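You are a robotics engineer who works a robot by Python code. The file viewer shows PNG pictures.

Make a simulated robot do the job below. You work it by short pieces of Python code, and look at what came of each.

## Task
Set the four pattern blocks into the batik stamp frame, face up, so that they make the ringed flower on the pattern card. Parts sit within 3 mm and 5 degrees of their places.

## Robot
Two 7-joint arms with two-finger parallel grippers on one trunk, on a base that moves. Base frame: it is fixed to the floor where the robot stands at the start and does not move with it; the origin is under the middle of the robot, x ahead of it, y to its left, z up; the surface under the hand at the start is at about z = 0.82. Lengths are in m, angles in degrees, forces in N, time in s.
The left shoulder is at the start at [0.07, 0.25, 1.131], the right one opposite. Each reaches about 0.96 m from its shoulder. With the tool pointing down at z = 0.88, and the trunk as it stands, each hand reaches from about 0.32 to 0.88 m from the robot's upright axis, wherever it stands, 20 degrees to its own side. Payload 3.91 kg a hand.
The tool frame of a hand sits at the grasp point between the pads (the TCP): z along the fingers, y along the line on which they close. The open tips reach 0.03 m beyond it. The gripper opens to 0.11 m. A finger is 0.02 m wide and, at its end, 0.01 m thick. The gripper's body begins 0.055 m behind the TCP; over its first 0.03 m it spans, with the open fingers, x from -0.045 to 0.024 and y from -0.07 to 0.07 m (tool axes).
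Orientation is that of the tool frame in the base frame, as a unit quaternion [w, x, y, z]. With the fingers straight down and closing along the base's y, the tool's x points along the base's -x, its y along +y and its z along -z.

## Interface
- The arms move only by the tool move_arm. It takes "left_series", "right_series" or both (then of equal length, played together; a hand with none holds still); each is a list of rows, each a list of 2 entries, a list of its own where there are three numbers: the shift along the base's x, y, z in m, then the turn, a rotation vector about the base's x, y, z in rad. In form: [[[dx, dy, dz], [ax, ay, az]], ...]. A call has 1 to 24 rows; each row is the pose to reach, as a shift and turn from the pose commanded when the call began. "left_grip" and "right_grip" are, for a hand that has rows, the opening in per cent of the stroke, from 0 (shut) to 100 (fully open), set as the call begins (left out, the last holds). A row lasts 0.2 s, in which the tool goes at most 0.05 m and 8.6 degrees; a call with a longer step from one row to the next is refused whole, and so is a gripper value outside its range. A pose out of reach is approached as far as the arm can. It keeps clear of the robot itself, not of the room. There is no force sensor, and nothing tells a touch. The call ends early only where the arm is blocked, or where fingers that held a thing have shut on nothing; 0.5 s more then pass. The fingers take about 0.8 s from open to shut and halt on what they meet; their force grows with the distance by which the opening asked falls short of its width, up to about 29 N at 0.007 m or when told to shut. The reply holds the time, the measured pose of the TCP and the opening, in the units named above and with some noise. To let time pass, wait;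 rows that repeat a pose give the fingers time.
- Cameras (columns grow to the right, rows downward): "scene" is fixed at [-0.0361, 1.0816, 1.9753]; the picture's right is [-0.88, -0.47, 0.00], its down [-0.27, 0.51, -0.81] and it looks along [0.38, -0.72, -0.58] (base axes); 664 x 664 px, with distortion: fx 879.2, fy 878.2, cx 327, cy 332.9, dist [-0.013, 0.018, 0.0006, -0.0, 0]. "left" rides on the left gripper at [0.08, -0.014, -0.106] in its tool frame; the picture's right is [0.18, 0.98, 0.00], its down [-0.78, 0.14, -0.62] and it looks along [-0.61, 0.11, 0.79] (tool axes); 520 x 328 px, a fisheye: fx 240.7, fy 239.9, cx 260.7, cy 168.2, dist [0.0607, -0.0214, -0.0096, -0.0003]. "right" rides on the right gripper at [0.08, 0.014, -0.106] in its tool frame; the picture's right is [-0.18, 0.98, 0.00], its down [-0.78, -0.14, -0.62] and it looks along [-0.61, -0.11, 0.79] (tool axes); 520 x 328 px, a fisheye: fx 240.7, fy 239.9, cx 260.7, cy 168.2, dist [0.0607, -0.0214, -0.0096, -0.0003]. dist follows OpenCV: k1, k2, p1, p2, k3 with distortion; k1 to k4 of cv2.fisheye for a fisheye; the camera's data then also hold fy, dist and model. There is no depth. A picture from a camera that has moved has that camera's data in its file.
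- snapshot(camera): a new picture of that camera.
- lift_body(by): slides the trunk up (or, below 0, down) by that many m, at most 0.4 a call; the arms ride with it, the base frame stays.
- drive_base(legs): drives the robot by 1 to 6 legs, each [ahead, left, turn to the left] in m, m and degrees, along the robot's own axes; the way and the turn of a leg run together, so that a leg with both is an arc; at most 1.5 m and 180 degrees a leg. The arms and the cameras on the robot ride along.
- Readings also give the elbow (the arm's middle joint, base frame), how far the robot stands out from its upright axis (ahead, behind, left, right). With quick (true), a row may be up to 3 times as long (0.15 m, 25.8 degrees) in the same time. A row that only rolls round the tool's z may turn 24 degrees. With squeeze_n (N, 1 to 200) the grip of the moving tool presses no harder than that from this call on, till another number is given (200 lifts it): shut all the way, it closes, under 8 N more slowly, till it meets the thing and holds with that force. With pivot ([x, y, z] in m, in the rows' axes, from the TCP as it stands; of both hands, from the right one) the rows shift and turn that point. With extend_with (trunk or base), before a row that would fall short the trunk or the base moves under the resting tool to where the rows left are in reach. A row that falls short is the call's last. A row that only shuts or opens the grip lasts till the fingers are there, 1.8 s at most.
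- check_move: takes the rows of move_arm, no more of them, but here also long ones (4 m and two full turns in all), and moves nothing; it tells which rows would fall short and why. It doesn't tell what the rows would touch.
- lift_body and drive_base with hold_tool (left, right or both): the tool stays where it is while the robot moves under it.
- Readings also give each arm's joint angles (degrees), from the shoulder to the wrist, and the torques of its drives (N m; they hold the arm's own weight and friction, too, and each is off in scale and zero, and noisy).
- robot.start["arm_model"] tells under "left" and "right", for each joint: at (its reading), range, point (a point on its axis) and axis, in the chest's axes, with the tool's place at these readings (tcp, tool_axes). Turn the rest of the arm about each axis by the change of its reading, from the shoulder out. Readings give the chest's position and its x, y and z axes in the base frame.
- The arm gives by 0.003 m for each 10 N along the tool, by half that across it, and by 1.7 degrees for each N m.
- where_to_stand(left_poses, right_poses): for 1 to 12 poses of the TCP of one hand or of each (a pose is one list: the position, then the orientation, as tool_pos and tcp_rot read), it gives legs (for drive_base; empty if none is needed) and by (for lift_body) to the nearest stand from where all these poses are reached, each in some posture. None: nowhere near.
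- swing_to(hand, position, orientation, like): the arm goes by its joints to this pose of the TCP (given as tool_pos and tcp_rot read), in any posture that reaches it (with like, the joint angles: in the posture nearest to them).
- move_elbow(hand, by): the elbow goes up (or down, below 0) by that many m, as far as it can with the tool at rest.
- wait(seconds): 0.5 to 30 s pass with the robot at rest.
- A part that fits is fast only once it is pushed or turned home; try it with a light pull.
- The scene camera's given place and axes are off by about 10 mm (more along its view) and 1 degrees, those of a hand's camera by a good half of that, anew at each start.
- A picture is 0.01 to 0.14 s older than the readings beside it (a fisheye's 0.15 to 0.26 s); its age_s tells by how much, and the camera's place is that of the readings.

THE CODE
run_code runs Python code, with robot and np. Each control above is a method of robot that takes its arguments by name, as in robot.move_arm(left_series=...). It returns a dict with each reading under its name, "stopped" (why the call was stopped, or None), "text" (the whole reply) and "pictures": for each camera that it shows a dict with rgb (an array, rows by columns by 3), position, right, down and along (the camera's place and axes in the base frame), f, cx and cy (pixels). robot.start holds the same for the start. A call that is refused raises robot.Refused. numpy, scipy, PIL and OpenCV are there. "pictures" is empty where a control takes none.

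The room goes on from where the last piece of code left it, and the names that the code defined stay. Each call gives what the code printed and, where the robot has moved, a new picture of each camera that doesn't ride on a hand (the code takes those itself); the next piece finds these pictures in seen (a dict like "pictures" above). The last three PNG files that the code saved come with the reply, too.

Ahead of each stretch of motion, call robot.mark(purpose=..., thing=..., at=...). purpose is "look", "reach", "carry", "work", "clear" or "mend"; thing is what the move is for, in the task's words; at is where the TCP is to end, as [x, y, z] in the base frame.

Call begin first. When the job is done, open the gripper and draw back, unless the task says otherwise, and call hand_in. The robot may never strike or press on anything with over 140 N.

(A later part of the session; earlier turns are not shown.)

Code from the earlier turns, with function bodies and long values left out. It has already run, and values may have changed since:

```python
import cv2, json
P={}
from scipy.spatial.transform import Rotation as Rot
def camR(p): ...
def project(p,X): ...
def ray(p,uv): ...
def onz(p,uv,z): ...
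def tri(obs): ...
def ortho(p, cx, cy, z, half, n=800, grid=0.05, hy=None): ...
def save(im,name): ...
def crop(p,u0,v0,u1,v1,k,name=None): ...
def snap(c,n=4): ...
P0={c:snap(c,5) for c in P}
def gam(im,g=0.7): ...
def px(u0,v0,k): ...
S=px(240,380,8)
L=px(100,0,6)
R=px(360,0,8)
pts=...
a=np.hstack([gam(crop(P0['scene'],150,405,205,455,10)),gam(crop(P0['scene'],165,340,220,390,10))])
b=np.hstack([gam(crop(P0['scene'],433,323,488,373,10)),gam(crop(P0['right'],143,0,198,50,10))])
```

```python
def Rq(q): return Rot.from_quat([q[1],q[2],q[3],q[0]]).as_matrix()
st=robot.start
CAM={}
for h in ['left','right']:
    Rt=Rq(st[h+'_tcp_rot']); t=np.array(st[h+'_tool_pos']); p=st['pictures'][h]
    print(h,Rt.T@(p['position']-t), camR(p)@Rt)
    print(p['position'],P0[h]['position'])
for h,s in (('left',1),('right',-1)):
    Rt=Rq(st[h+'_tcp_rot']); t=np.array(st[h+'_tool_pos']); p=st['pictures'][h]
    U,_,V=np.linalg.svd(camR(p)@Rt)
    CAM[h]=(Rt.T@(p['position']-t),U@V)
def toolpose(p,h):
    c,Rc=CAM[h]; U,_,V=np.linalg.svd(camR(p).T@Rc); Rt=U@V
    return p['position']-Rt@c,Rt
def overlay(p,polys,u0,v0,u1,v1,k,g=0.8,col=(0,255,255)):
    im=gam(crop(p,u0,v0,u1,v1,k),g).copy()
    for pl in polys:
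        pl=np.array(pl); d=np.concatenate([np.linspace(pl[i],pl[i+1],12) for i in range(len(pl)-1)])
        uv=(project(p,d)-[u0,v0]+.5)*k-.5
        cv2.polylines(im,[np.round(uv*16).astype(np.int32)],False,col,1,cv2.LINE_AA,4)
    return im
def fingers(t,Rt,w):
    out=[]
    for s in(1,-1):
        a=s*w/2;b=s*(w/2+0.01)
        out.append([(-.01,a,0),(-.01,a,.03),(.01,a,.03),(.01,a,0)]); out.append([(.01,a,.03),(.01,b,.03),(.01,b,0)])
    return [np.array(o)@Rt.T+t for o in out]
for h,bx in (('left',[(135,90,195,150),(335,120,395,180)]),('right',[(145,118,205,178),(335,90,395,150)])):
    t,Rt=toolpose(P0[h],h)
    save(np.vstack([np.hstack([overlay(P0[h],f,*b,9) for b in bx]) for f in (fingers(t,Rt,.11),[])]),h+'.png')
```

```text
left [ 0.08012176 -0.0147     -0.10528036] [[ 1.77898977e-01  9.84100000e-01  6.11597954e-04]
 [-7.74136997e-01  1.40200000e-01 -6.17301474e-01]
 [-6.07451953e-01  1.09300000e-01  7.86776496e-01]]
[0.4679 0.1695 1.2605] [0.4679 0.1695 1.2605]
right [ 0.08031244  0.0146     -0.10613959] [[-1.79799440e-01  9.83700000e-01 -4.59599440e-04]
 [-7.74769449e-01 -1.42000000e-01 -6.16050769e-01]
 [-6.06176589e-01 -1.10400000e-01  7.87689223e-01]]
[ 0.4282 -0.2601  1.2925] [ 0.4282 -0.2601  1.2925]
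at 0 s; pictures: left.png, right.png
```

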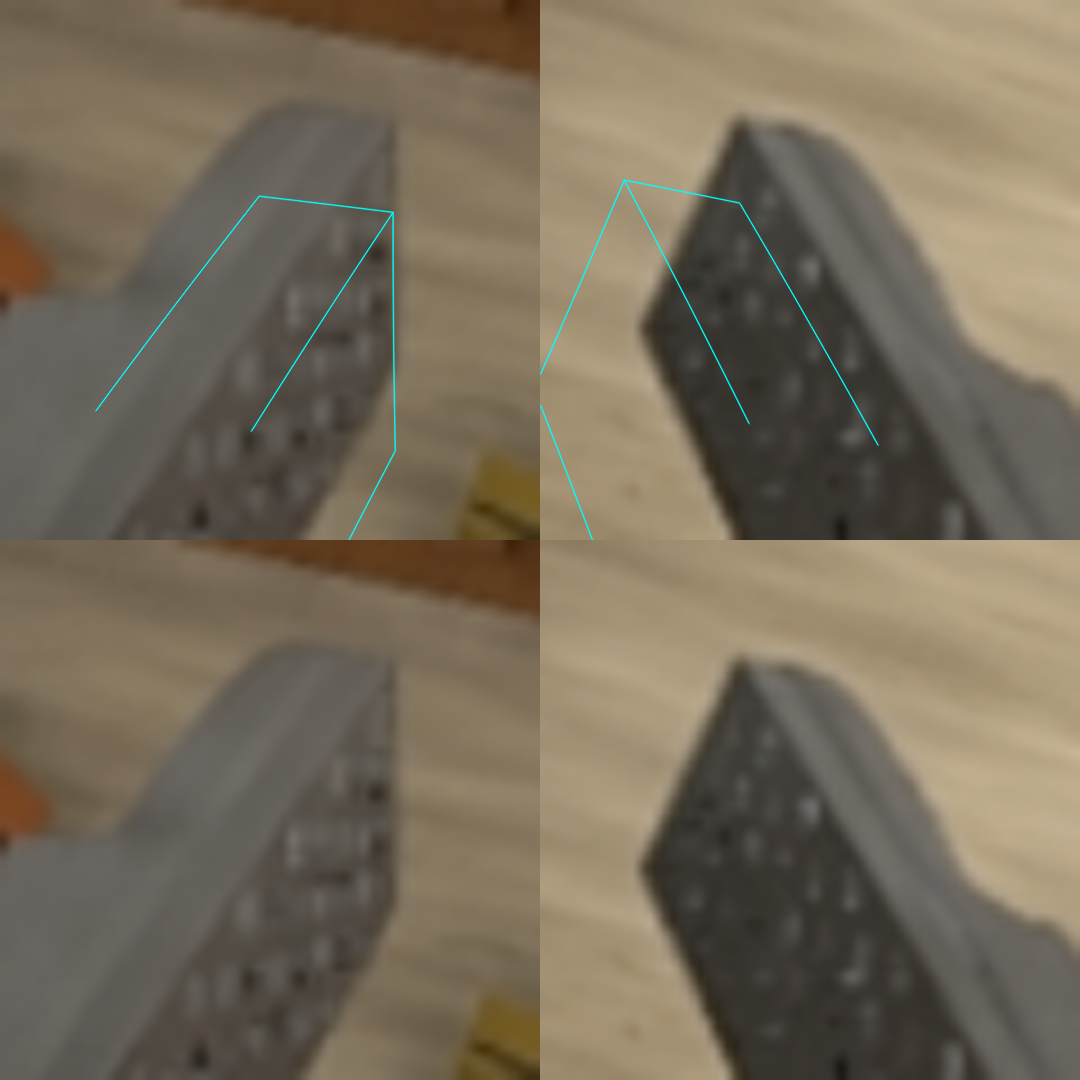

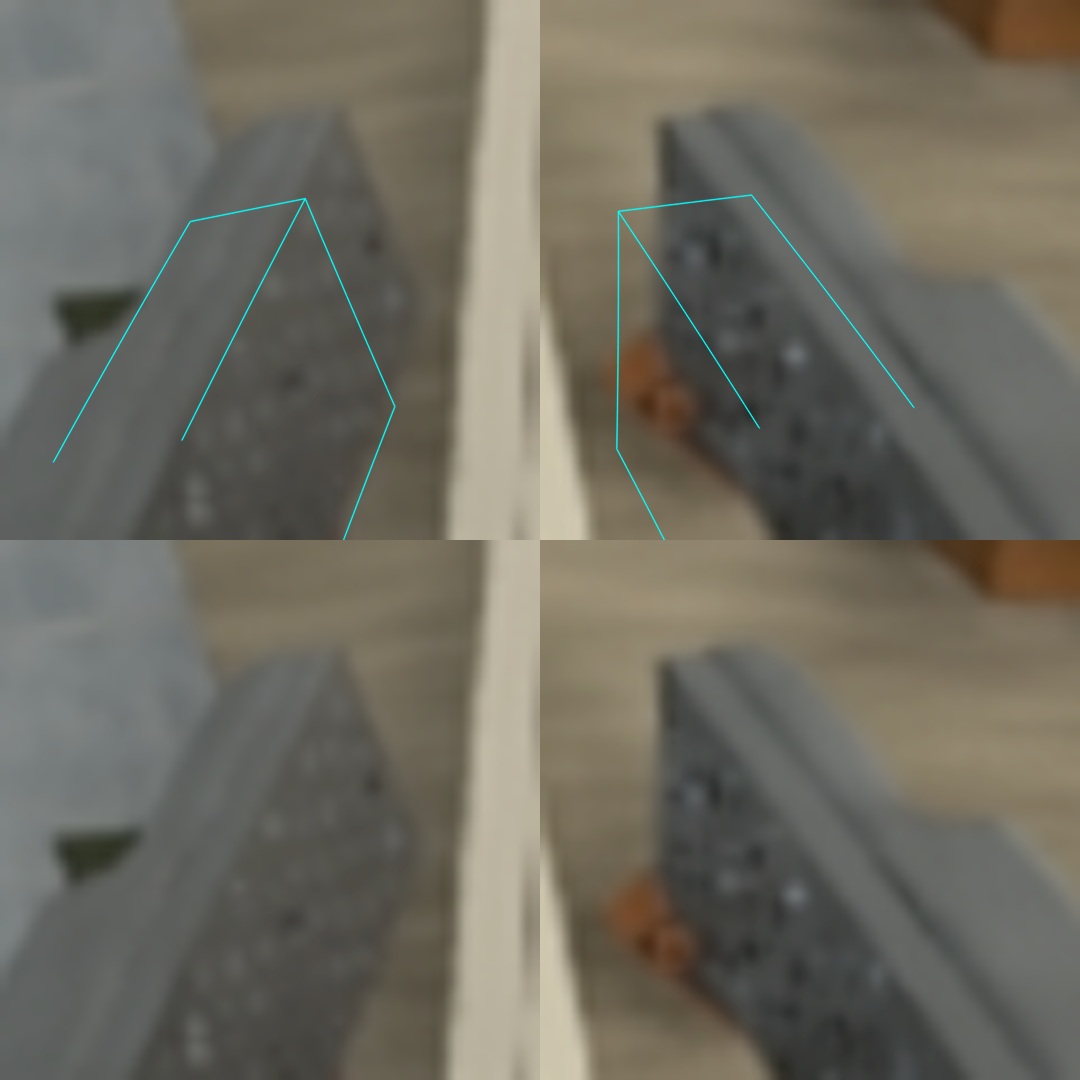

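```python
from scipy.optimize import least_squares
L2=px(0,60,6);R2_=px(170,85,5);S2=px(255,195,5);S3=px(360,95,6)
pts.update({'cBL':dict(scene=S2(238,972),left=L2(568,135),right=R2_(803,84)),
'cBR':dict(scene=S2(594,650),left=L2(85,72),right=R2_(152,126)),
'dBL':dict(scene=S2(258,844),left=L2(427,204),right=R2_(722,160)),
'dBR':dict(scene=S2(513,620),left=L2(91,149),right=R2_(239,189)),
'd1':dict(scene=S2(388,655),left=L2(175,222),right=R2_(437,230)),
'd2':dict(scene=S2(405,487),left=L2(27,332),right=R2_(298,365)),
'd3':dict(left=L2(221,491),right=R2_(693,431)),
'd4':dict(scene=S2(197,395),left=L2(60,611)),
})
Sa=px(433,323,10);Ra=px(143,0,10)
pts['R2dot']=dict(scene=Sa(240,632-500),right=Ra(713-550,762-500))
fl1=px(135,90,9);fl2=px(335,120,9);fr1=px(145,118,9);fr2=px(335,90,9)
fing={'left':[((.01,-.055),fl1(396,116)),((-.01,-.055),fl1(398,362)),((.01,.055),fl2(741-540,115)),((-.01,.055),fl2(638-540,328))],
'right':[((.01,-.055),fr1(340,103)),((-.01,-.055),fr1(420,305)),((.01,.055),fr2(658-540,120)),((-.01,.055),fr2(660-540,355))]}
sfing=[((-.01,.065),S3(115,948)),((.01,.065),S3(182,965)),((-.01,-.055),S3(273,781)),((.01,-.055),S3(332,795))]
def corr(p,c,e):
    q=dict(p)
    if c=='scene':
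        Rc=camR(p)@Rot.from_rotvec(e[3:6]).as_matrix().T; q['position']=p['position']+e[:3]
    else:
        t,Rt=toolpose(p,c); c0,R0=CAM[c]
        q['position']=t+Rt@(c0+e[:3]); Rc=R0@Rot.from_rotvec(e[3:6]).as_matrix().T@Rt.T
        q['tool']=(t,Rt)
    U,_,V=np.linalg.svd(Rc); q['right'],q['down'],q['along']=U@V
    return q
names=list(pts); cams=['scene','left','right']
X0=np.array([tri([(P0[c],pts[k][c]) for c in pts[k]])[0] for k in names])
def res(x):
    E=x[:18].reshape(3,6); tip=x[18]; X=dict(zip(names,x[19:].reshape(-1,3))); r=[]
    Q={c:corr(P0[c],c,E[i]) for i,c in enumerate(cams)}
    for k in names:
        for c,uv in pts[k].items(): r+=list((project(Q[c],X[k])-uv)/0.5)
    for h in fing:
        t,Rt=Q[h]['tool']
        for xy,uv in fing[h]: r+=list((project(Q[h],t+Rt@[*xy,tip])-uv)/0.7)
    t,Rt=Q['right']['tool']
    for xy,uv in sfing: r+=list((project(Q['scene'],t+Rt@[*xy,tip])-uv)/1.0)
    r+=list(E[0,:3]/.012)+list(E[0,3:]/.017)+list(E[1:,:3].ravel()/.005)+list(E[1:,3:].ravel()/.009)+[(tip-.03)/.002]
    for grp in (['ctr','FR','FL','NR','NL'],['restFR','restFL','restNR','restNL'],['cBL','cBR'],['dBL','dBR']):
        z=np.array([X[k][2] for k in grp]); r+=list((z-z.mean())/.0005)
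    r.append((X['cBL'][2]-X['restNRb'][2])/.003)
    return np.array(r)
s=least_squares(res,np.r_[np.zeros(18),.03,X0.ravel()],loss='soft_l1')
np.set_printoptions(precision=4,suppress=True,linewidth=160)
E=dict(zip(cams,s.x[:18].reshape(3,6))); print(E,s.x[18],s.cost)
sd=np.sqrt(np.diag(np.linalg.inv(s.jac.T@s.jac))); print(sd[:22])
for k,X in zip(names,s.x[19:].reshape(-1,3)): print(k,X)
print(np.round(s.fun,1))
Q0={c:corr(P0[c],c,E[c]) for c in cams}
```

```text
{'scene': array([-0.0004, -0.0027,  0.0048, -0.0007,  0.011 , -0.0034]), 'left': array([-0.0112, -0.003 ,  0.0073, -0.0014, -0.0012, -0.0036]), 'right': array([-0.0041, -0.0049, -0.0029, -0.0039, -0.0105, -0.0033])} 0.02987154215440114 15.564167500573282
[0.0065 0.0053 0.0078 0.0039 0.0049 0.0031 0.0009 0.0006 0.002  0.0029 0.0059 0.003  0.0009 0.0008 0.002  0.0041 0.005  0.0028 0.0019 0.0016 0.001  0.0029]
ctr [0.5495 0.0381 0.8981]
FR [ 0.6013 -0.0263  0.8983]
FL [0.6142 0.0928 0.8982]
NR [ 0.4842 -0.0148  0.8983]
NL [0.4964 0.1044 0.898 ]
boltR [ 0.5381 -0.059   0.8258]
restFR [ 0.6227 -0.0536  0.8821]
restFL [0.6407 0.1131 0.882 ]
restNR [ 0.4572 -0.0348  0.8821]
restNL [0.4749 0.1313 0.882 ]
restNRb [ 0.4568 -0.0346  0.8211]
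cBL [ 0.6497 -0.1502  0.8224]
cBR [ 0.6193 -0.4295  0.8225]
dBL [ 0.6639 -0.1932  0.855 ]
dBR [ 0.6421 -0.3908  0.8551]
d1 [ 0.6641 -0.3116  0.8775]
d2 [ 0.6861 -0.3694  0.925 ]
d3 [ 0.7201 -0.2259  0.956 ]
d4 [ 0.7392 -0.2783  1.0066]
R2dot [ 0.4262 -0.4486  0.8452]
[ 0.9  0.3 -0.1  0.5  0.3  0.2 -0.2  1.1 -0.5  0.5 -0.2 -0.6  0.1 -0.4 -0.1  0.6 -0.3  0.3 -0.  -0.4 -0.4  0.4 -0.2 -0.6 -0.1 -0.   0.9 -0.4  0.1 -1.1 -0.
  1.5  0.2 -0.2  0.4  0.2 -0.1 -0.1 -0.2  0.   0.3 -0.  -0.4  0.2 -0.3 -0.2  0.1 -0.1  0.2  0.1 -0.3 -0.2  0.  -0.4  0.4  0.1  0.   0.3  0.1  0.1 -0.6 -0.2
  0.4 -0.3 -0.4 -0.2  0.1 -0.1  0.   0.1  0.1  0.  -0.1  0.1 -0.  -0.1 -0.1  0.1  0.3  0.3 -0.1  0.5  0.  -0.1  0.4 -0.   0.3  0.2  0.   0.1  0.  -0.1  0.
  0.1 -0.1  0.  -0.1 -0.1 -0.   0.  -0.  -0.   0.5 -1.3  0.   1.6 -0.3 -0.9 -0.2  1.1 -0.1 -0.2  1.   1.7  0.1 -0.9 -0.8 -0.   0.7 -0.4 -0.6 -0.6  0.3 -0.3
  0.  -0.2 -0.  -0.2  0.4 -0.   0.6 -0.2 -2.2 -0.6  1.5 -0.8 -1.  -0.6 -0.2 -0.1 -0.4 -0.4 -1.2 -0.4 -0.1 -0.1  0.2  0.   0.2 -0.4  0.  -0.1  0.2 -0.1 -0.1
  0.1 -0.   0.   0.4]
at 0 s; pictures: none, as the robot has not moved
```

```python
B={'Y1':(0.80,0.085),'Y2':(0.895,-0.105),'R1':(0.725,-0.08),'R2':(0.405,-0.425)}
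ims=[gam(ortho(Q0[c],*B[b],0.84,0.06,400,0.02)) for c,b in [('scene','Y1'),('scene','Y2'),('scene','R2'),('left','Y1'),('left','R1'),('right','R2')]]
save(np.vstack([np.hstack(ims[:3]),np.hstack(ims[3:])]),'a.png')
# heights
def height(p,top,bot,z0=0.82):
    b=onz(p,bot,z0)[0]
    s=least_squares(lambda h:project(p,b+[0,0,h[0]])-top,[0.02]); return b,s.x,s.fun
A1=px(150,405,10);A2=px(165,340,10)
print(height(Q0['scene'],A1(252,352),A1(260,428)))
print(height(Q0['scene'],A2(735-550,315),A2(741-550,388)))
print(height(Q0['scene'],Sa(330,825-500),Sa(324,897-500)))
print(height(Q0['scene'],Sa(106,740-500),Sa(102,808-500)))
# pocket depth
for top,bot in ((S(430,185),S(432,222)),(S(485,422),S(486,457)),(S(636,279),S(637,314))):
    b=onz(Q0['scene'],top,0.898)[0]; s_=least_squares(lambda h:project(Q0['scene'],b+[0,0,h[0]])-bot,[0.02]); print(b,s_.x)
# card top corners
XX=dict(zip(names,s.x[19:].reshape(-1,3)))
C=np.array([XX[k] for k in ['cBL','cBR','dBL','dBR','d1','d2','d3','d4']]); c0=C.mean(0); n=np.linalg.svd(C-c0)[2][2]
for p,uv in ((Q0['left'],L2(217,992)),(Q0['scene'],S2(322,55))):
    d=ray(p,uv)[0]; print(p['position']+d*((c0-p['position'])@n)/(d@n))
print(onz(Q0['left'],L2(607,568),0.822))
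# table edge
print(onz(Q0['scene'],[[511,352],[420,455],[250,620],[100,418]],0.82))
save(np.hstack([gam(ortho(Q0[c],0.55,0.038,0.898,0.08,450,0.02)) for c in cams]),'b.png')
```

```text
(array([0.7796, 0.115 , 0.82  ]), array([0.0196]), array([-0.1385,  0.0171]))
(array([ 0.8878, -0.0655,  0.82  ]), array([0.0195]), array([-0.1954,  0.0214]))
(array([ 0.3855, -0.399 ,  0.82  ]), array([0.0195]), array([0.3203, 0.0412]))
(array([ 0.4396, -0.4061,  0.82  ]), array([0.0185]), array([0.3377, 0.0368]))
[ 0.6004 -0.0262  0.898 ] [-0.0115]
[0.5486 0.0404 0.898 ] [-0.0107]
[ 0.5415 -0.0194  0.898 ] [-0.0108]
[ 0.7981 -0.162   1.0837]
[ 0.7673 -0.4421  1.0835]
[[ 0.838  -0.1692  0.822 ]]
[[ 0.3089 -0.4822  0.82  ]
 [ 0.3599 -0.0861  0.82  ]
 [ 0.4504  0.3795  0.82  ]
 [ 0.9609  0.1165  0.82  ]]
at 0 s; pictures: a.png, b.png
```

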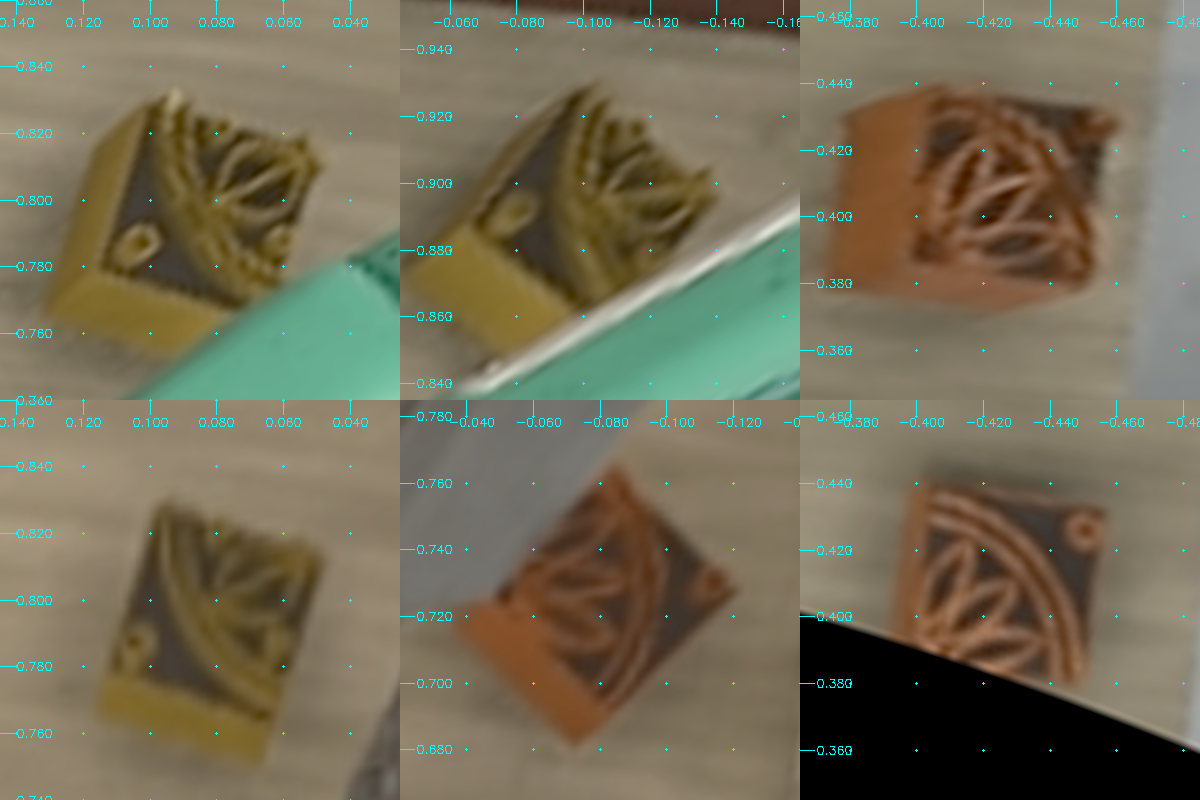

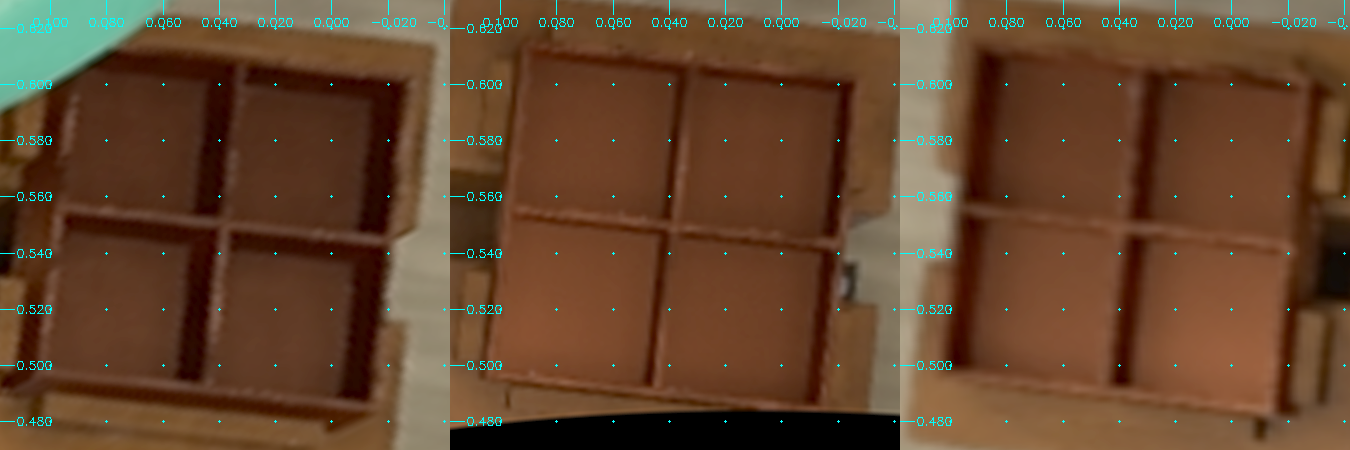

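```python
def bearing_x(o):
    A=np.zeros((2,2));b=np.zeros(2)
    for p,uv in o:
        d=ray(p,uv)[0][:2]; d/=np.linalg.norm(d); M=np.eye(2)-np.outer(d,d); A+=M;b+=M@p['position'][:2]
    return np.linalg.solve(A,b)
print('wall end',bearing_x([(Q0['scene'],(313,150)),(Q0['right'],R2_(85,530))]))
print('table back edge',onz(Q0['scene'],[[0,476],[100,403],[205,326]],0.82))
print('leg foot',onz(Q0['scene'],[[450,600],[435,593]],0.0))
for a in [(488,200),(522,152),(534,118)]:
    for b in [(21,158),(27,49),(32,62)]:
        print(a,b,tri([(Q0['scene'],np.array(a,float)),(Q0['right'],np.array(b,float))]))
R0=np.diag([-1.,1,-1])
def Ryaw(psi,tilt=0,roll=0): return Rot.from_euler('z',psi,degrees=True).as_matrix()@R0@Rot.from_euler('y',tilt,degrees=True).as_matrix()@Rot.from_euler('x',roll,degrees=True).as_matrix()
def quat(Rm): q=Rot.from_matrix(Rm).as_quat(); return [float(q[3]),*map(float,q[:3])]
def pose(x,y,z,psi): return [x,y,z]+quat(Ryaw(psi))
lp=[pose(.797,.082,.863,-107),pose(.517,.012,.93,-6),pose(.7275,-.084,.863,45),pose(.523,.07,.93,-96),pose(.523,.07,.98,-96),pose(.892,-.103,.863,-39),pose(.892,-.103,.95,-39),pose(.582,.064,.93,-96)]
rp=[pose(.409,-.427,.863,-7),pose(.409,-.427,.96,-7),pose(.575,.006,.93,-6)]
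print(robot.where_to_stand(left_poses=lp,right_poses=rp))
print(robot.check_move(left_series=[[[0,0,-0.05],[0,0,0]]]))
save(ortho(Q0['scene'],0.5,0,0.82,0.7,900,0.1),'a.png')
# gripper model on the scene picture
t,Rt=Q0['right']['tool']
def box(lo,hi):
    x0,y0,z0=lo;x1,y1,z1=hi
    sq=[(x0,y0),(x1,y0),(x1,y1),(x0,y1),(x0,y0)]
    return [np.array([(*s_,z) for s_ in sq]) for z in (z0,z1)]+[np.array([(*s_,z0),(*s_,z1)]) for s_ in sq[:4]]
pl=[b@Rt.T+t for b in box((-.025,-.073,-.13),(.025,.073,-.07))+box((-.045,-.03,-.13),(-.025,.03,-.08))]+fingers(t,Rt,.11)
save(overlay(Q0['scene'],pl,360,140,470,265,8),'b.png')
```

```text
wall end [ 0.835 -0.54 ]
table back edge [[ 1.0182  0.3295  0.82  ]
 [ 0.9905  0.0804  0.82  ]
 [ 0.9554 -0.2454  0.82  ]]
leg foot [[ 0.3491 -0.4241 -0.    ]
 [ 0.3938 -0.4265  0.    ]]
(488, 200) (21, 158) (array([ 0.6464, -1.33  ,  0.7219]), [array([-0.9,  1.6]), array([-1. ,  0.5])])
(488, 200) (27, 49) (array([ 0.3968, -0.4191,  1.1855]), [array([-5.9,  6.2]), array([-20.1,   1.3])])
(488, 200) (32, 62) (array([ 0.4033, -0.4319,  1.1768]), [array([-7.3,  6.7]), array([-22.1,  -0.3])])
(522, 152) (21, 158) (array([ 0.3623, -0.2525,  1.3457]), [array([-42.8,  14.2]), array([-10021. ,   4469.2])])
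(522, 152) (27, 49) (array([ 0.3747, -0.3841,  1.268 ]), [array([-29.8,  24.8]), array([-10027.,     12.])])
(522, 152) (32, 62) (array([ 0.377 , -0.3711,  1.2762]), [array([-32.8,  23.1]), array([-10032. ,      2.3])])
(534, 118) (21, 158) (array([0.2343, 0.3007, 1.6378]), [array([-88. ,  13.6]), array([-10021. ,     27.1])])
(534, 118) (27, 49) (array([ 0.3686, -0.3179,  1.3444]), [array([-45.7,  34.1]), array([-10027. ,    280.7])])
(534, 118) (32, 62) (array([ 0.3673, -0.2895,  1.3618]), [array([-49.2,  30.8]), array([-10032. ,    607.4])])
{'stopped': None, 'text': 'legs: [[0.375, -0.075, 0.0]]\nby: 0.3', 'legs': [[0.375, -0.075, 0.0]], 'by': 0.3, 'pictures': {}}
{'stopped': None, 'text': 'every row is in reach', 'every row is in reach': '', 'pictures': {}}
at 0 s; pictures: scene, a.png, b.png
```

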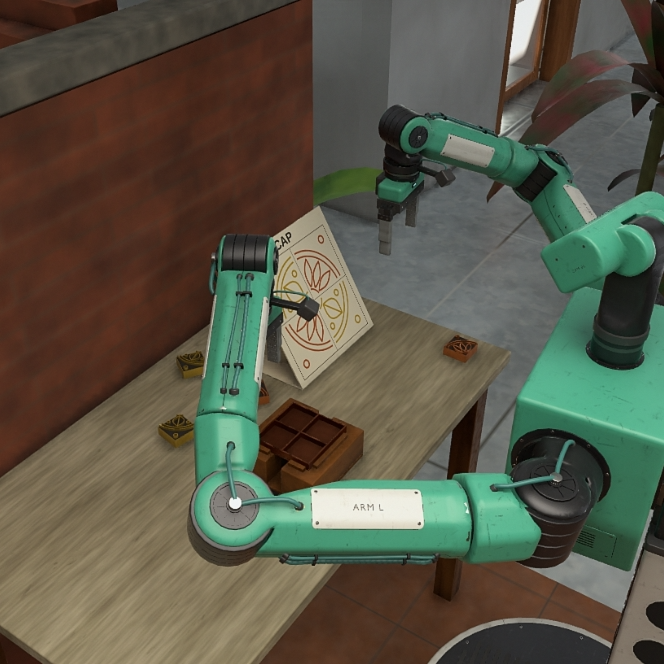

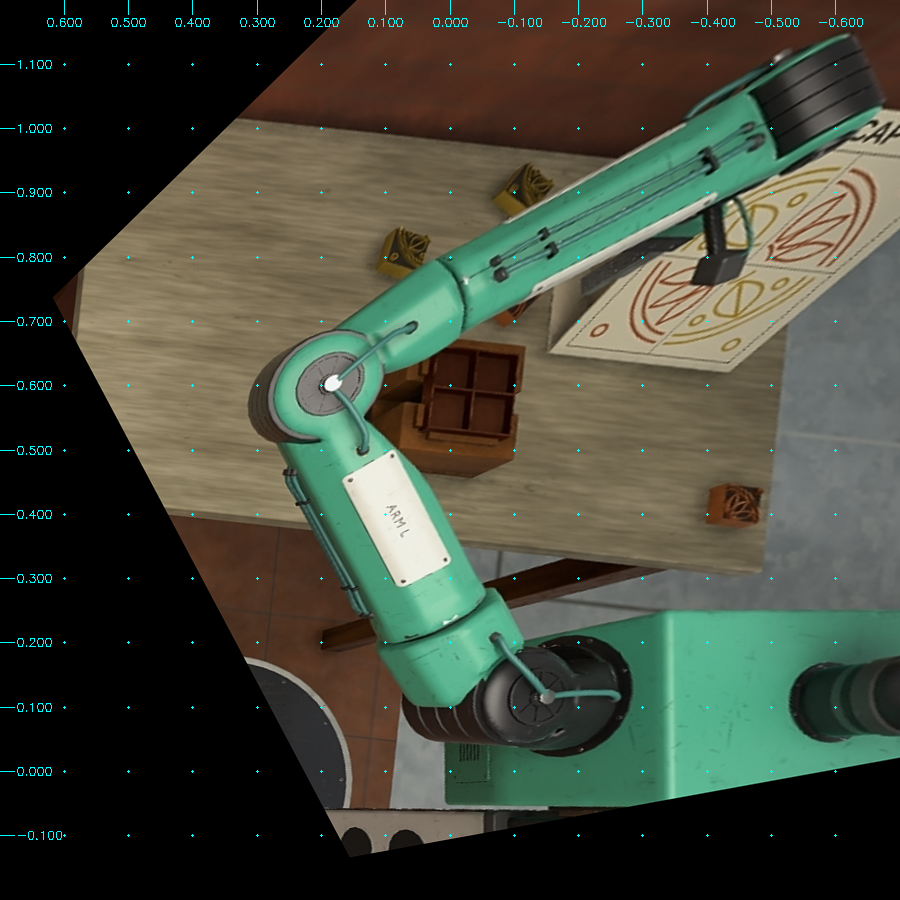

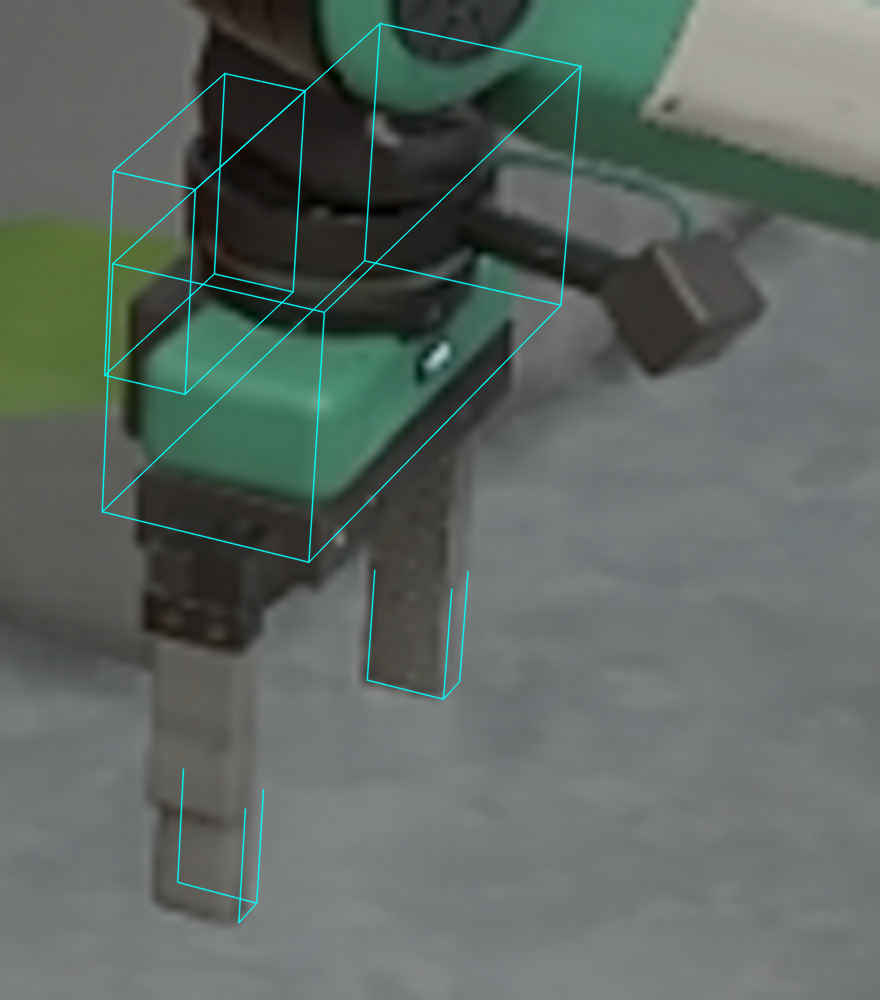

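```python
AM=st['arm_model']
def fk(h,q,chest=None):
    m=AM[h]; Rm=np.eye(3); t=np.zeros(3); P_=[]
    for i in range(7):
        a=np.array(m['axis'][i]); a/=np.linalg.norm(a); p=np.array(m['point'][i])
        P_.append(Rm@p+t)
        Ri=Rot.from_rotvec(a*np.radians(q[i]-m['at'][i])).as_matrix()
        t=Rm@(p-Ri@p)+t; Rm=Rm@Ri
    T=Rm@np.array(m['tcp'])+t; Rt=Rm@np.array(m['tool_axes']).T; P_=np.array(P_)
    if chest is not None:
        c,Rc=chest; return Rc@T+c,Rc@Rt,P_@Rc.T+c
    return T,Rt,P_
def ik(h,pos,Rt,chest,q0=None):
    m=AM[h]; rg=np.array(m['range']); mid=rg.mean(1); hw=(rg[:,1]-rg[:,0])/2
    q0=np.clip(m['at'] if q0 is None else q0,rg[:,0]+.1,rg[:,1]-.1)
    def f(q):
        T,R_,_=fk(h,q,chest)
        return np.r_[(T-pos)*1000,Rot.from_matrix(R_@Rt.T).as_rotvec()*300,((q-mid)/hw)**4*.3,(q-q0)*.002]
    s=least_squares(f,q0,bounds=(rg[:,0],rg[:,1]))
    return s.x,np.linalg.norm(s.fun[:6]),fk(h,s.x,chest)[2][3]
def chest_of(x,y,hd,z=1.131):
    Rc=Rot.from_euler('z',hd,degrees=True).as_matrix(); return np.array([x,y,z])+Rc@[.005,0,0],Rc
for stand in [(0.10,-0.02,-20),(0.12,-0.05,-10),(0.13,-0.12,0)]:
    print(stand)
    for h,ps in (('left',lp),('right',rp)):
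        for p_ in ps:
            q,e,el=ik(h,np.array(p_[:3]),Rq(p_[3:]),chest_of(*stand)); print('  ',h,p_[:3],np.round(q),round(e,1),np.round(el,2))
print(robot.where_to_stand(left_poses=lp))
print(robot.where_to_stand(right_poses=rp))
```

```text
(0.1, -0.02, -20)
   left [0.797, 0.082, 0.863] [ 82.  53. -91.  93.  85. -83. -47.] 0.0 [0.6  0.39 1.1 ]
   left [0.517, 0.012, 0.93] [ 92.  49. -95. 137.  89. -87. 102.] 0.0 [0.61 0.37 1.14]
   left [0.7275, -0.084, 0.863] [ 83.  35. -92.  94.  84. -84. 125.] 0.0 [0.64 0.27 1.09]
   left [0.523, 0.07, 0.93] [ 91.  61. -94. 141.  88. -88.   4.] 0.0 [0.57 0.44 1.13]
   left [0.523, 0.07, 0.98] [ 99.  61. -92. 140.  98. -90.   4.] 0.0 [0.57 0.44 1.17]
   left [0.892, -0.103, 0.863] [ 83.  20. -90.  52.  87. -85.  13.] 0.0 [0.65 0.18 1.09]
   left [0.892, -0.103, 0.95] [ 92.  21. -93.  54.  93. -89.  14.] 0.0 [0.65 0.18 1.14]
   left [0.582, 0.064, 0.93] [ 91.  60. -93. 131.  89. -88.  -5.] 0.0 [0.57 0.43 1.13]
   right [0.409, -0.427, 0.863] [ 81.  64. -94. 129.  79. -83.  52.] 0.0 [ 0.14 -0.67  1.1 ]
   right [0.409, -0.427, 0.96] [ 97.  65. -95. 130.  93. -89.  52.] 0.0 [ 0.13 -0.68  1.15]
   right [0.575, 0.006, 0.93] [ 94.  -7. -96.  91.  94. -84.  83.] 0.0 [ 0.47 -0.35  1.16]
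(0.12, -0.05, -10)
   left [0.797, 0.082, 0.863] [ 84.  42. -92.  89.  85. -83. -50.] 0.0 [0.58 0.38 1.1 ]
   left [0.517, 0.012, 0.93] [ 93.  41. -96. 135.  89. -86.  98.] 0.0 [0.58 0.38 1.15]
   left [0.7275, -0.084, 0.863] [ 84.  25. -93.  91.  84. -84. 122.] 0.0 [0.62 0.27 1.09]
   left [0.523, 0.07, 0.93] [ 92.  52. -95. 138.  89. -87.  -0.] 0.0 [0.54 0.44 1.14]
   left [0.523, 0.07, 0.98] [100.  52. -93. 138.  98. -89.  -1.] 0.0 [0.54 0.44 1.18]
   left [0.892, -0.103, 0.863] [ 83.   9. -90.  47.  86. -85.   9.] 0.0 [0.63 0.16 1.09]
   left [0.892, -0.103, 0.95] [ 91.  10. -92.  48.  92. -90.  10.] 0.0 [0.63 0.16 1.14]
   left [0.582, 0.064, 0.93] [ 92.  51. -95. 129.  89. -87.  -8.] 0.0 [0.55 0.43 1.14]
   right [0.409, -0.427, 0.863] [ 75.  79. -91. 141.  76. -82.  60.] 0.0 [ 0.17 -0.71  1.11]
   right [0.409, -0.427, 0.96] [ 94.  80. -90. 142.  93. -92.  59.] 0.0 [ 0.17 -0.71  1.14]
   right [0.575, 0.006, 0.93] [ 95.   0. -96.  99.  94. -83.  94.] 0.0 [ 0.54 -0.36  1.16]
(0.13, -0.12, 0)
   left [0.797, 0.082, 0.863] [ 84.  35. -93.  83.  86. -83. -59.] 0.0 [0.54 0.34 1.1 ]
   left [0.517, 0.012, 0.93] [ 93.  42. -96. 134.  89. -86.  86.] 0.0 [0.51 0.38 1.15]
   left [0.7275, -0.084, 0.863] [ 84.  21. -94.  90.  85. -84. 114.] 0.0 [0.58 0.25 1.09]
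   left [0.523, 0.07, 0.93] [ 92.  52. -95. 136.  89. -87. -13.] 0.0 [0.46 0.43 1.14]
   left [0.523, 0.07, 0.98] [100.  52. -93. 135.  97. -89. -13.] 0.0 [0.46 0.43 1.17]
   left [0.892, -0.103, 0.863] [ 83.   1. -90.  42.  86. -85.   1.] 0.0 [0.6  0.12 1.09]
   left [0.892, -0.103, 0.95] [ 91.   2. -92.  44.  92. -90.   2.] 0.0 [0.6  0.13 1.14]
   left [0.582, 0.064, 0.93] [ 92.  49. -95. 126.  90. -87. -19.] 0.0 [0.48 0.42 1.14]
   right [0.409, -0.427, 0.863] [ 54.  80. -73. 144.  76. -85.  70.] 40.6 [ 0.27 -0.76  1.09]
   right [0.409, -0.427, 0.96] [ 73.  81. -68. 144.  98. -97.  70.] 51.3 [ 0.28 -0.76  1.12]
   right [0.575, 0.006, 0.93] [ 95.   2. -97.  99.  94. -83. 103.] 0.0 [ 0.6  -0.36  1.16]
{'stopped': None, 'text': 'legs: [[0.075, -0.225, 0.0], [0.0, 0.0, -30.0]]\nby: -0.1', 'legs': [[0.075, -0.225, 0.0], [0.0, 0.0, -30.0]], 'by': -0.1, 'pictures': {}}
{'stopped': None, 'text': 'legs: []\nby: 0.0', 'legs': [], 'by': 0.0, 'pictures': {}}
at 0 s; pictures: scene
```

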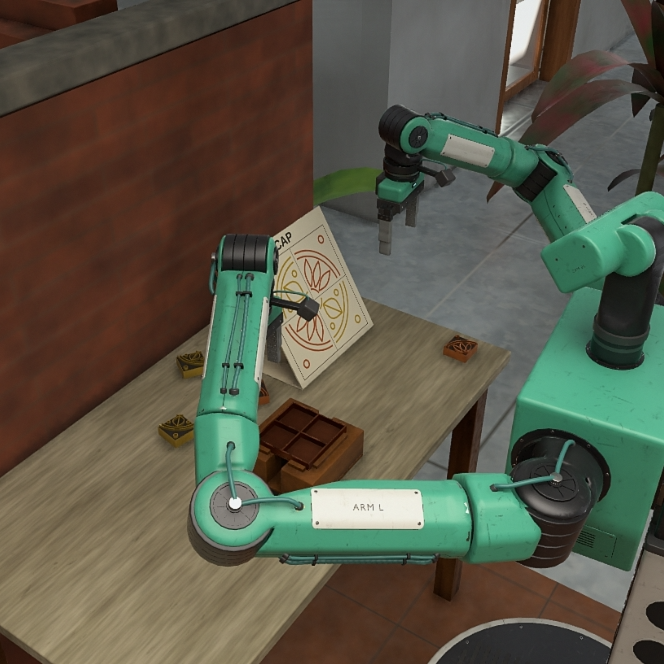

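```python
robot.mark(purpose='reach',thing='red pattern block near the table corner',at=[0.409,-0.427,0.863])
r=robot.drive_base(legs=[[0.07,-0.01,-20]])
print(r['text']); last=r
```

```text
time_s: 1.9
left_tool_pos: [0.6455, -0.0327, 1.1542]
left_tcp_rot: [-0.001, 0.171, 0.985, 0.001]
left_grip_width: 0.1102
left_joint angles: [98.1, 38.0, -67.8, 100.5, 102.2, -115.3, 66.5]
left_joint torques: [18.39, -2.64, 9.73, -2.46, 0.02, 0.1, 0.32]
left_elbow: [0.5967, 0.2998, 1.1868]
right_tool_pos: [0.4538, -0.452, 1.1854]
right_tcp_rot: [-0.002, 0.171, 0.985, 0.0]
right_grip_width: 0.1099
right_joint angles: [107.1, 51.6, -73.5, 105.3, 109.7, -115.2, 59.8]
right_joint torques: [19.76, -4.2, 8.54, -1.71, 0.08, -0.17, -0.04]
right_elbow: [0.1815, -0.6491, 1.2145]
trunk travel left (down, up): [-0.566, 0.374]
robot x, y, heading: [0.0661, -0.0198, -19.8]
stands out: [0.601, 0.29, 0.563, 0.632]
chest position: [0.0716, -0.0241, 1.1315]
chest axes: [[0.9416, -0.3367, -0.0043], [0.3367, 0.9416, 0.0006], [0.0039, -0.0021, 1.0]]
at 2 s; pictures: scene
```

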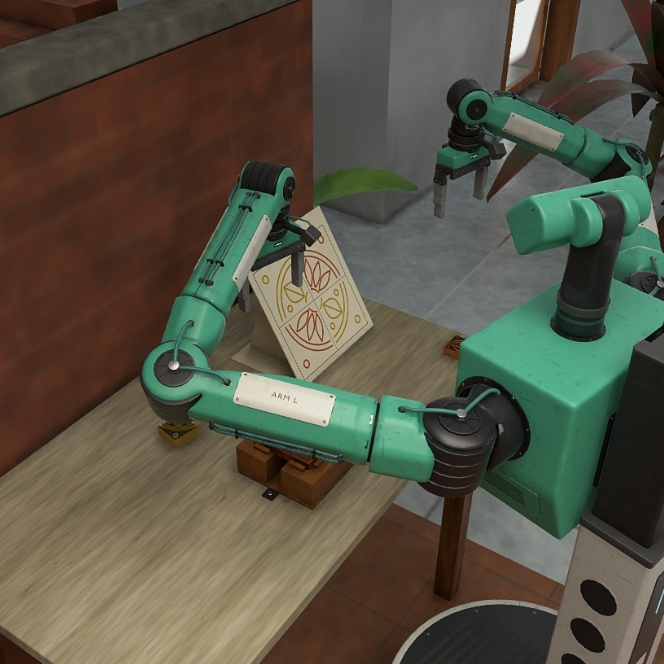

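```python
V={'0':P0}; RD={'0':st}
def grab(tag,cs=('scene','left','right'),n=4):
    V[tag]={c:snap(c,n) for c in cs}; RD[tag]={k:v for k,v in last.items() if k!='pictures'}
def Q(tag,c): return corr(V[tag][c],c,E[c])
grab('1')
save(np.vstack([gam(crop(V['1'][h],0,0,520,328,2),.8) for h in('left','right')]),'a.png')
save(gam(ortho(Q('1','left'),0.8,-0.02,0.84,0.16,900,0.02)),'b.png')
```

```text
at 2 s; pictures: a.png, b.png
```

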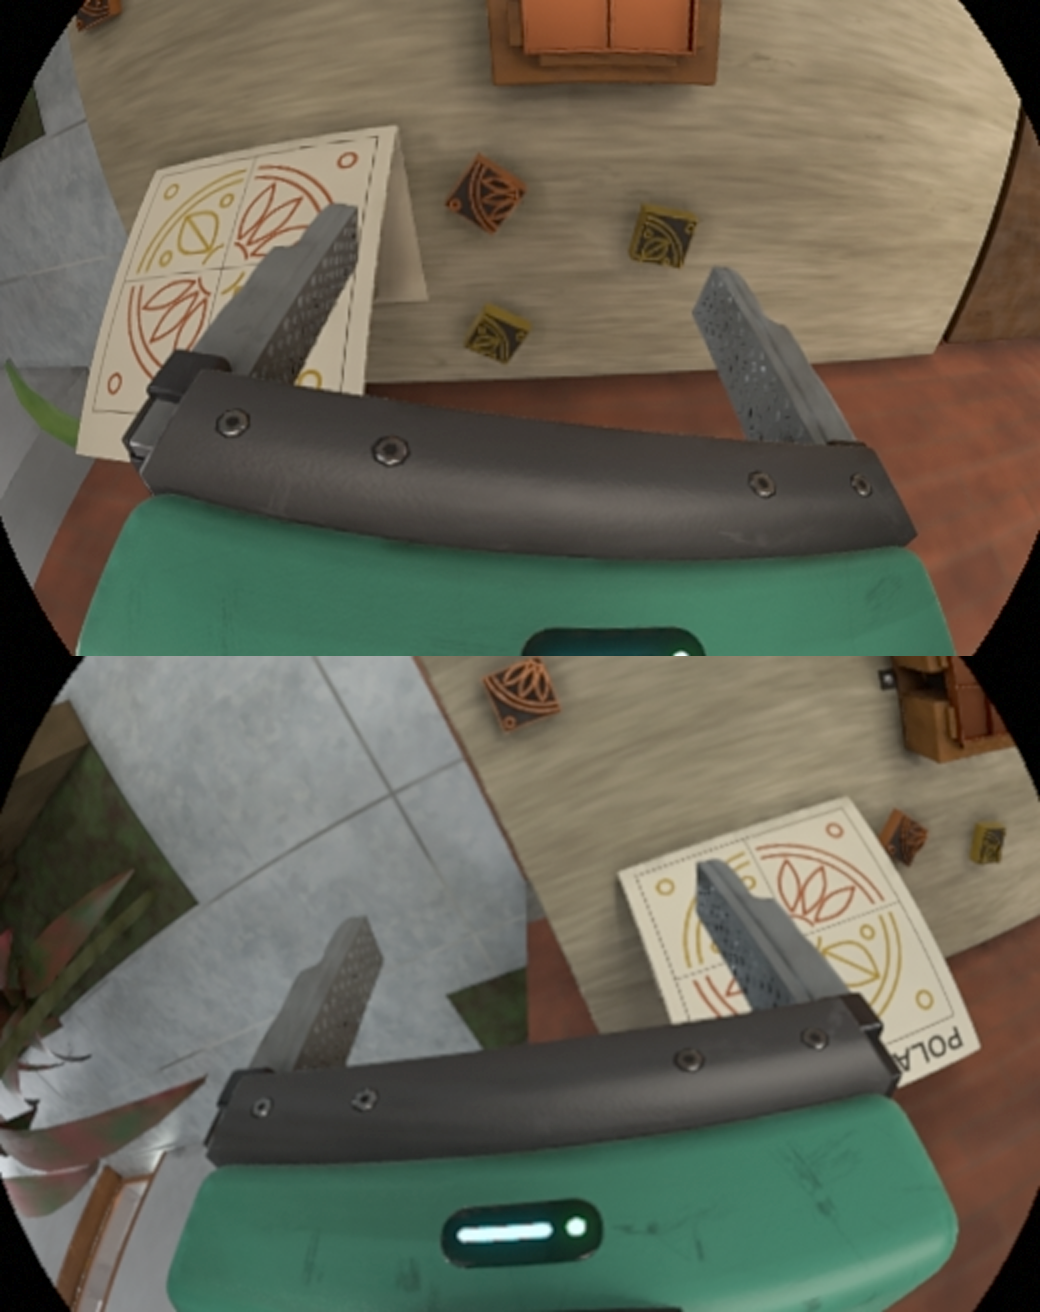

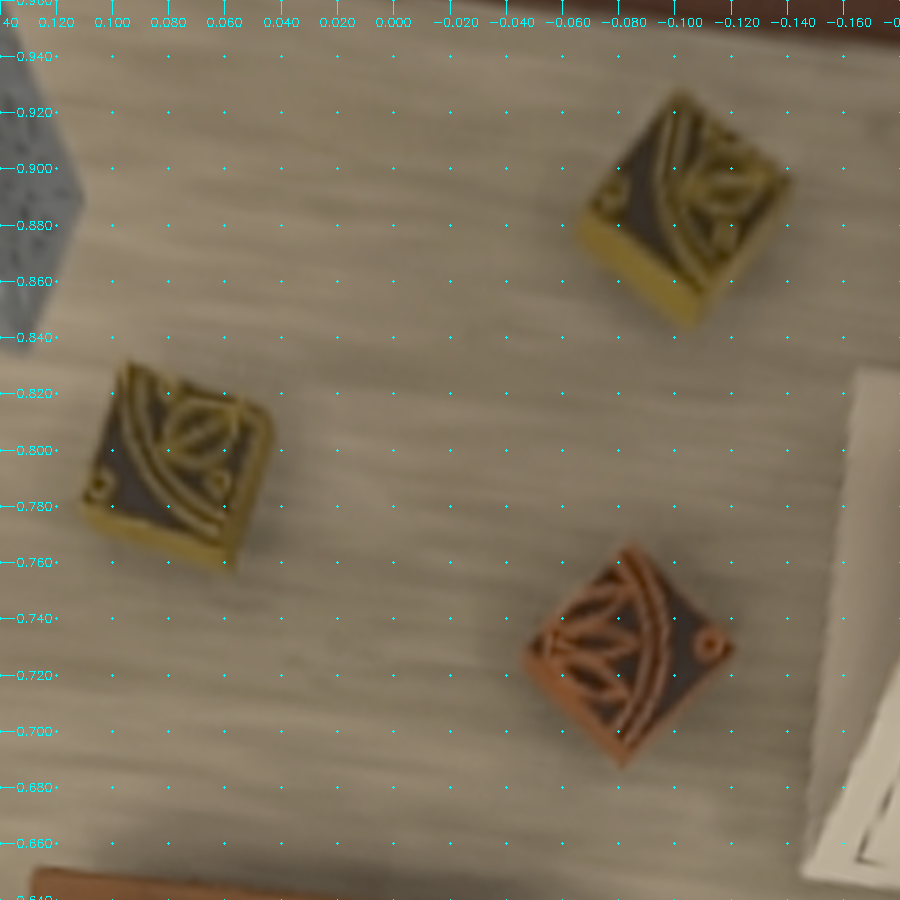

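```python
from scipy.interpolate import BSpline
CMD={h:(np.array(last[h+'_tool_pos']),np.array([-19.7,0,0])) for h in('left','right')}
LOG=[]
def ypr(Rm):
    e=Rot.from_matrix(Rm@R0).as_euler('ZYX',degrees=True); return np.array([e[0],e[1],-e[2]])
def curve(h,wps):
    c=np.array([np.r_[CMD[h][0],CMD[h][1]]]+[np.r_[w,np.zeros(6-len(w))] for w in wps]); k=min(3,len(c)-1) if len(c)!=5 else 2
    if len(c)>5: k=2
    kn=np.r_[np.zeros(k),np.linspace(0,1,len(c)-k+1),np.ones(k)]
    d=BSpline(kn,c,k)(np.linspace(0,1,600))
    ds=np.maximum(np.linalg.norm(np.diff(d[:,:3],axis=0),axis=1)/.045,np.linalg.norm(np.diff(d[:,3:],axis=0),axis=1)/8.3)+1e-9
    return d,np.r_[0,np.cumsum(ds)]
def plan(n=None,ramp=3,**hw):
    cv={h:curve(h,w) for h,w in hw.items()}; Lm=max(c[1][-1] for c in cv.values())
    def prof(n):
        i=np.arange(n); return np.minimum(1,np.minimum((i+.7)/ramp,(n-i-.4)/ramp))
    m=n or 2
    while prof(m).sum()/prof(m).max()<Lm: m+=1
    v=prof(m); u=np.cumsum(v)/v.sum()
    return {h:np.array([np.interp(u*s_[-1],s_,d[:,j]) for j in range(6)]).T for h,(d,s_) in cv.items()}
def rows_of(h,tr):
    p0,a0=CMD[h]; Ra=Ryaw(*a0)
    return [[[float(x) for x in w[:3]-p0],[float(x) for x in Rot.from_matrix(Ryaw(*w[3:])@Ra.T).as_rotvec()]] for w in tr]
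def check(pl): return robot.check_move(**{h+'_series':rows_of(h,t) for h,t in pl.items()})['text']
def report(r,hs=('left','right')):
    print('t',r['time_s'],'stopped',r['stopped'],'chest',r['chest position'])
    for h in hs:
        print(h,'cmd',CMD[h][0],CMD[h][1],'| err mm',np.round((np.array(r[h+'_tool_pos'])-CMD[h][0])*1000,1),'deg',np.round(ypr(Rq(r[h+'_tcp_rot']))-CMD[h][1],2),'w',r[h+'_grip_width'])
        print('   q',r[h+'_joint angles'],'tq',r[h+'_joint torques'],'elbow',r[h+'_elbow'])
def go(pl,**kw):
    global last
    r=robot.move_arm(**{h+'_series':rows_of(h,t) for h,t in pl.items()},**kw)
    for h,t in pl.items(): CMD[h]=(t[-1,:3].copy(),t[-1,3:].copy())
    last=r; LOG.append((dict(CMD),{k:v for k,v in r.items() if k!='pictures'})); report(r)
    if r['stopped']: print(r['text']); raise RuntimeError('stopped')
    return r
print(ypr(Ryaw(30,5,3)))
pl=plan(n=14,left=[(0.78,0.07,1.06,-85),(0.797,0.081,0.91,-107)],right=[(0.409,-0.427,1.05,-7),(0.409,-0.427,0.91,-7)])
t_=check(pl); print(len(pl['left']),t_)
if t_.startswith('every'):
    robot.mark(purpose='reach',thing='red pattern block (right hand) and yellow pattern block (left hand)',at=[0.409,-0.427,0.91])
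    go(pl,left_grip=68,right_grip=68)
    grab('2')
    save(np.vstack([gam(crop(V['2'][h],0,0,520,328,2),.8) for h in('left','right')]),'a.png')
    save(np.hstack([gam(ortho(Q('2','left'),0.797,0.081,0.84,0.05,600,0.01)),gam(ortho(Q('2','right'),0.409,-0.427,0.84,0.05,600,0.01))]),'b.png')
```

```text
[30.  5.  3.]
14 every row is in reach
t 5.8 stopped None chest [0.0709, -0.0239, 1.132]
left cmd [0.797 0.081 0.91 ] [-107.    0.    0.] | err mm [-1.2  3.2  0.5] deg [0.42 0.14 0.18] w 0.0753
   q [86.3, 50.7, -88.5, 87.2, 87.6, -88.6, -50.5] tq [19.0, -0.88, 10.62, -0.92, -0.07, 0.04, 0.25] elbow [0.569, 0.3793, 1.1146]
right cmd [ 0.409 -0.427  0.91 ] [-7.  0.  0.] | err mm [-0.7  1.5  1.9] deg [-0.34  0.34  0.02] w 0.0749
   q [90.9, 61.3, -95.8, 126.1, 87.4, -85.8, 52.5] tq [17.3, -0.45, 9.15, 0.46, -0.06, -0.15, 0.08] elbow [0.1315, -0.6708, 1.1318]
at 6 s; pictures: scene, a.png, b.png
```

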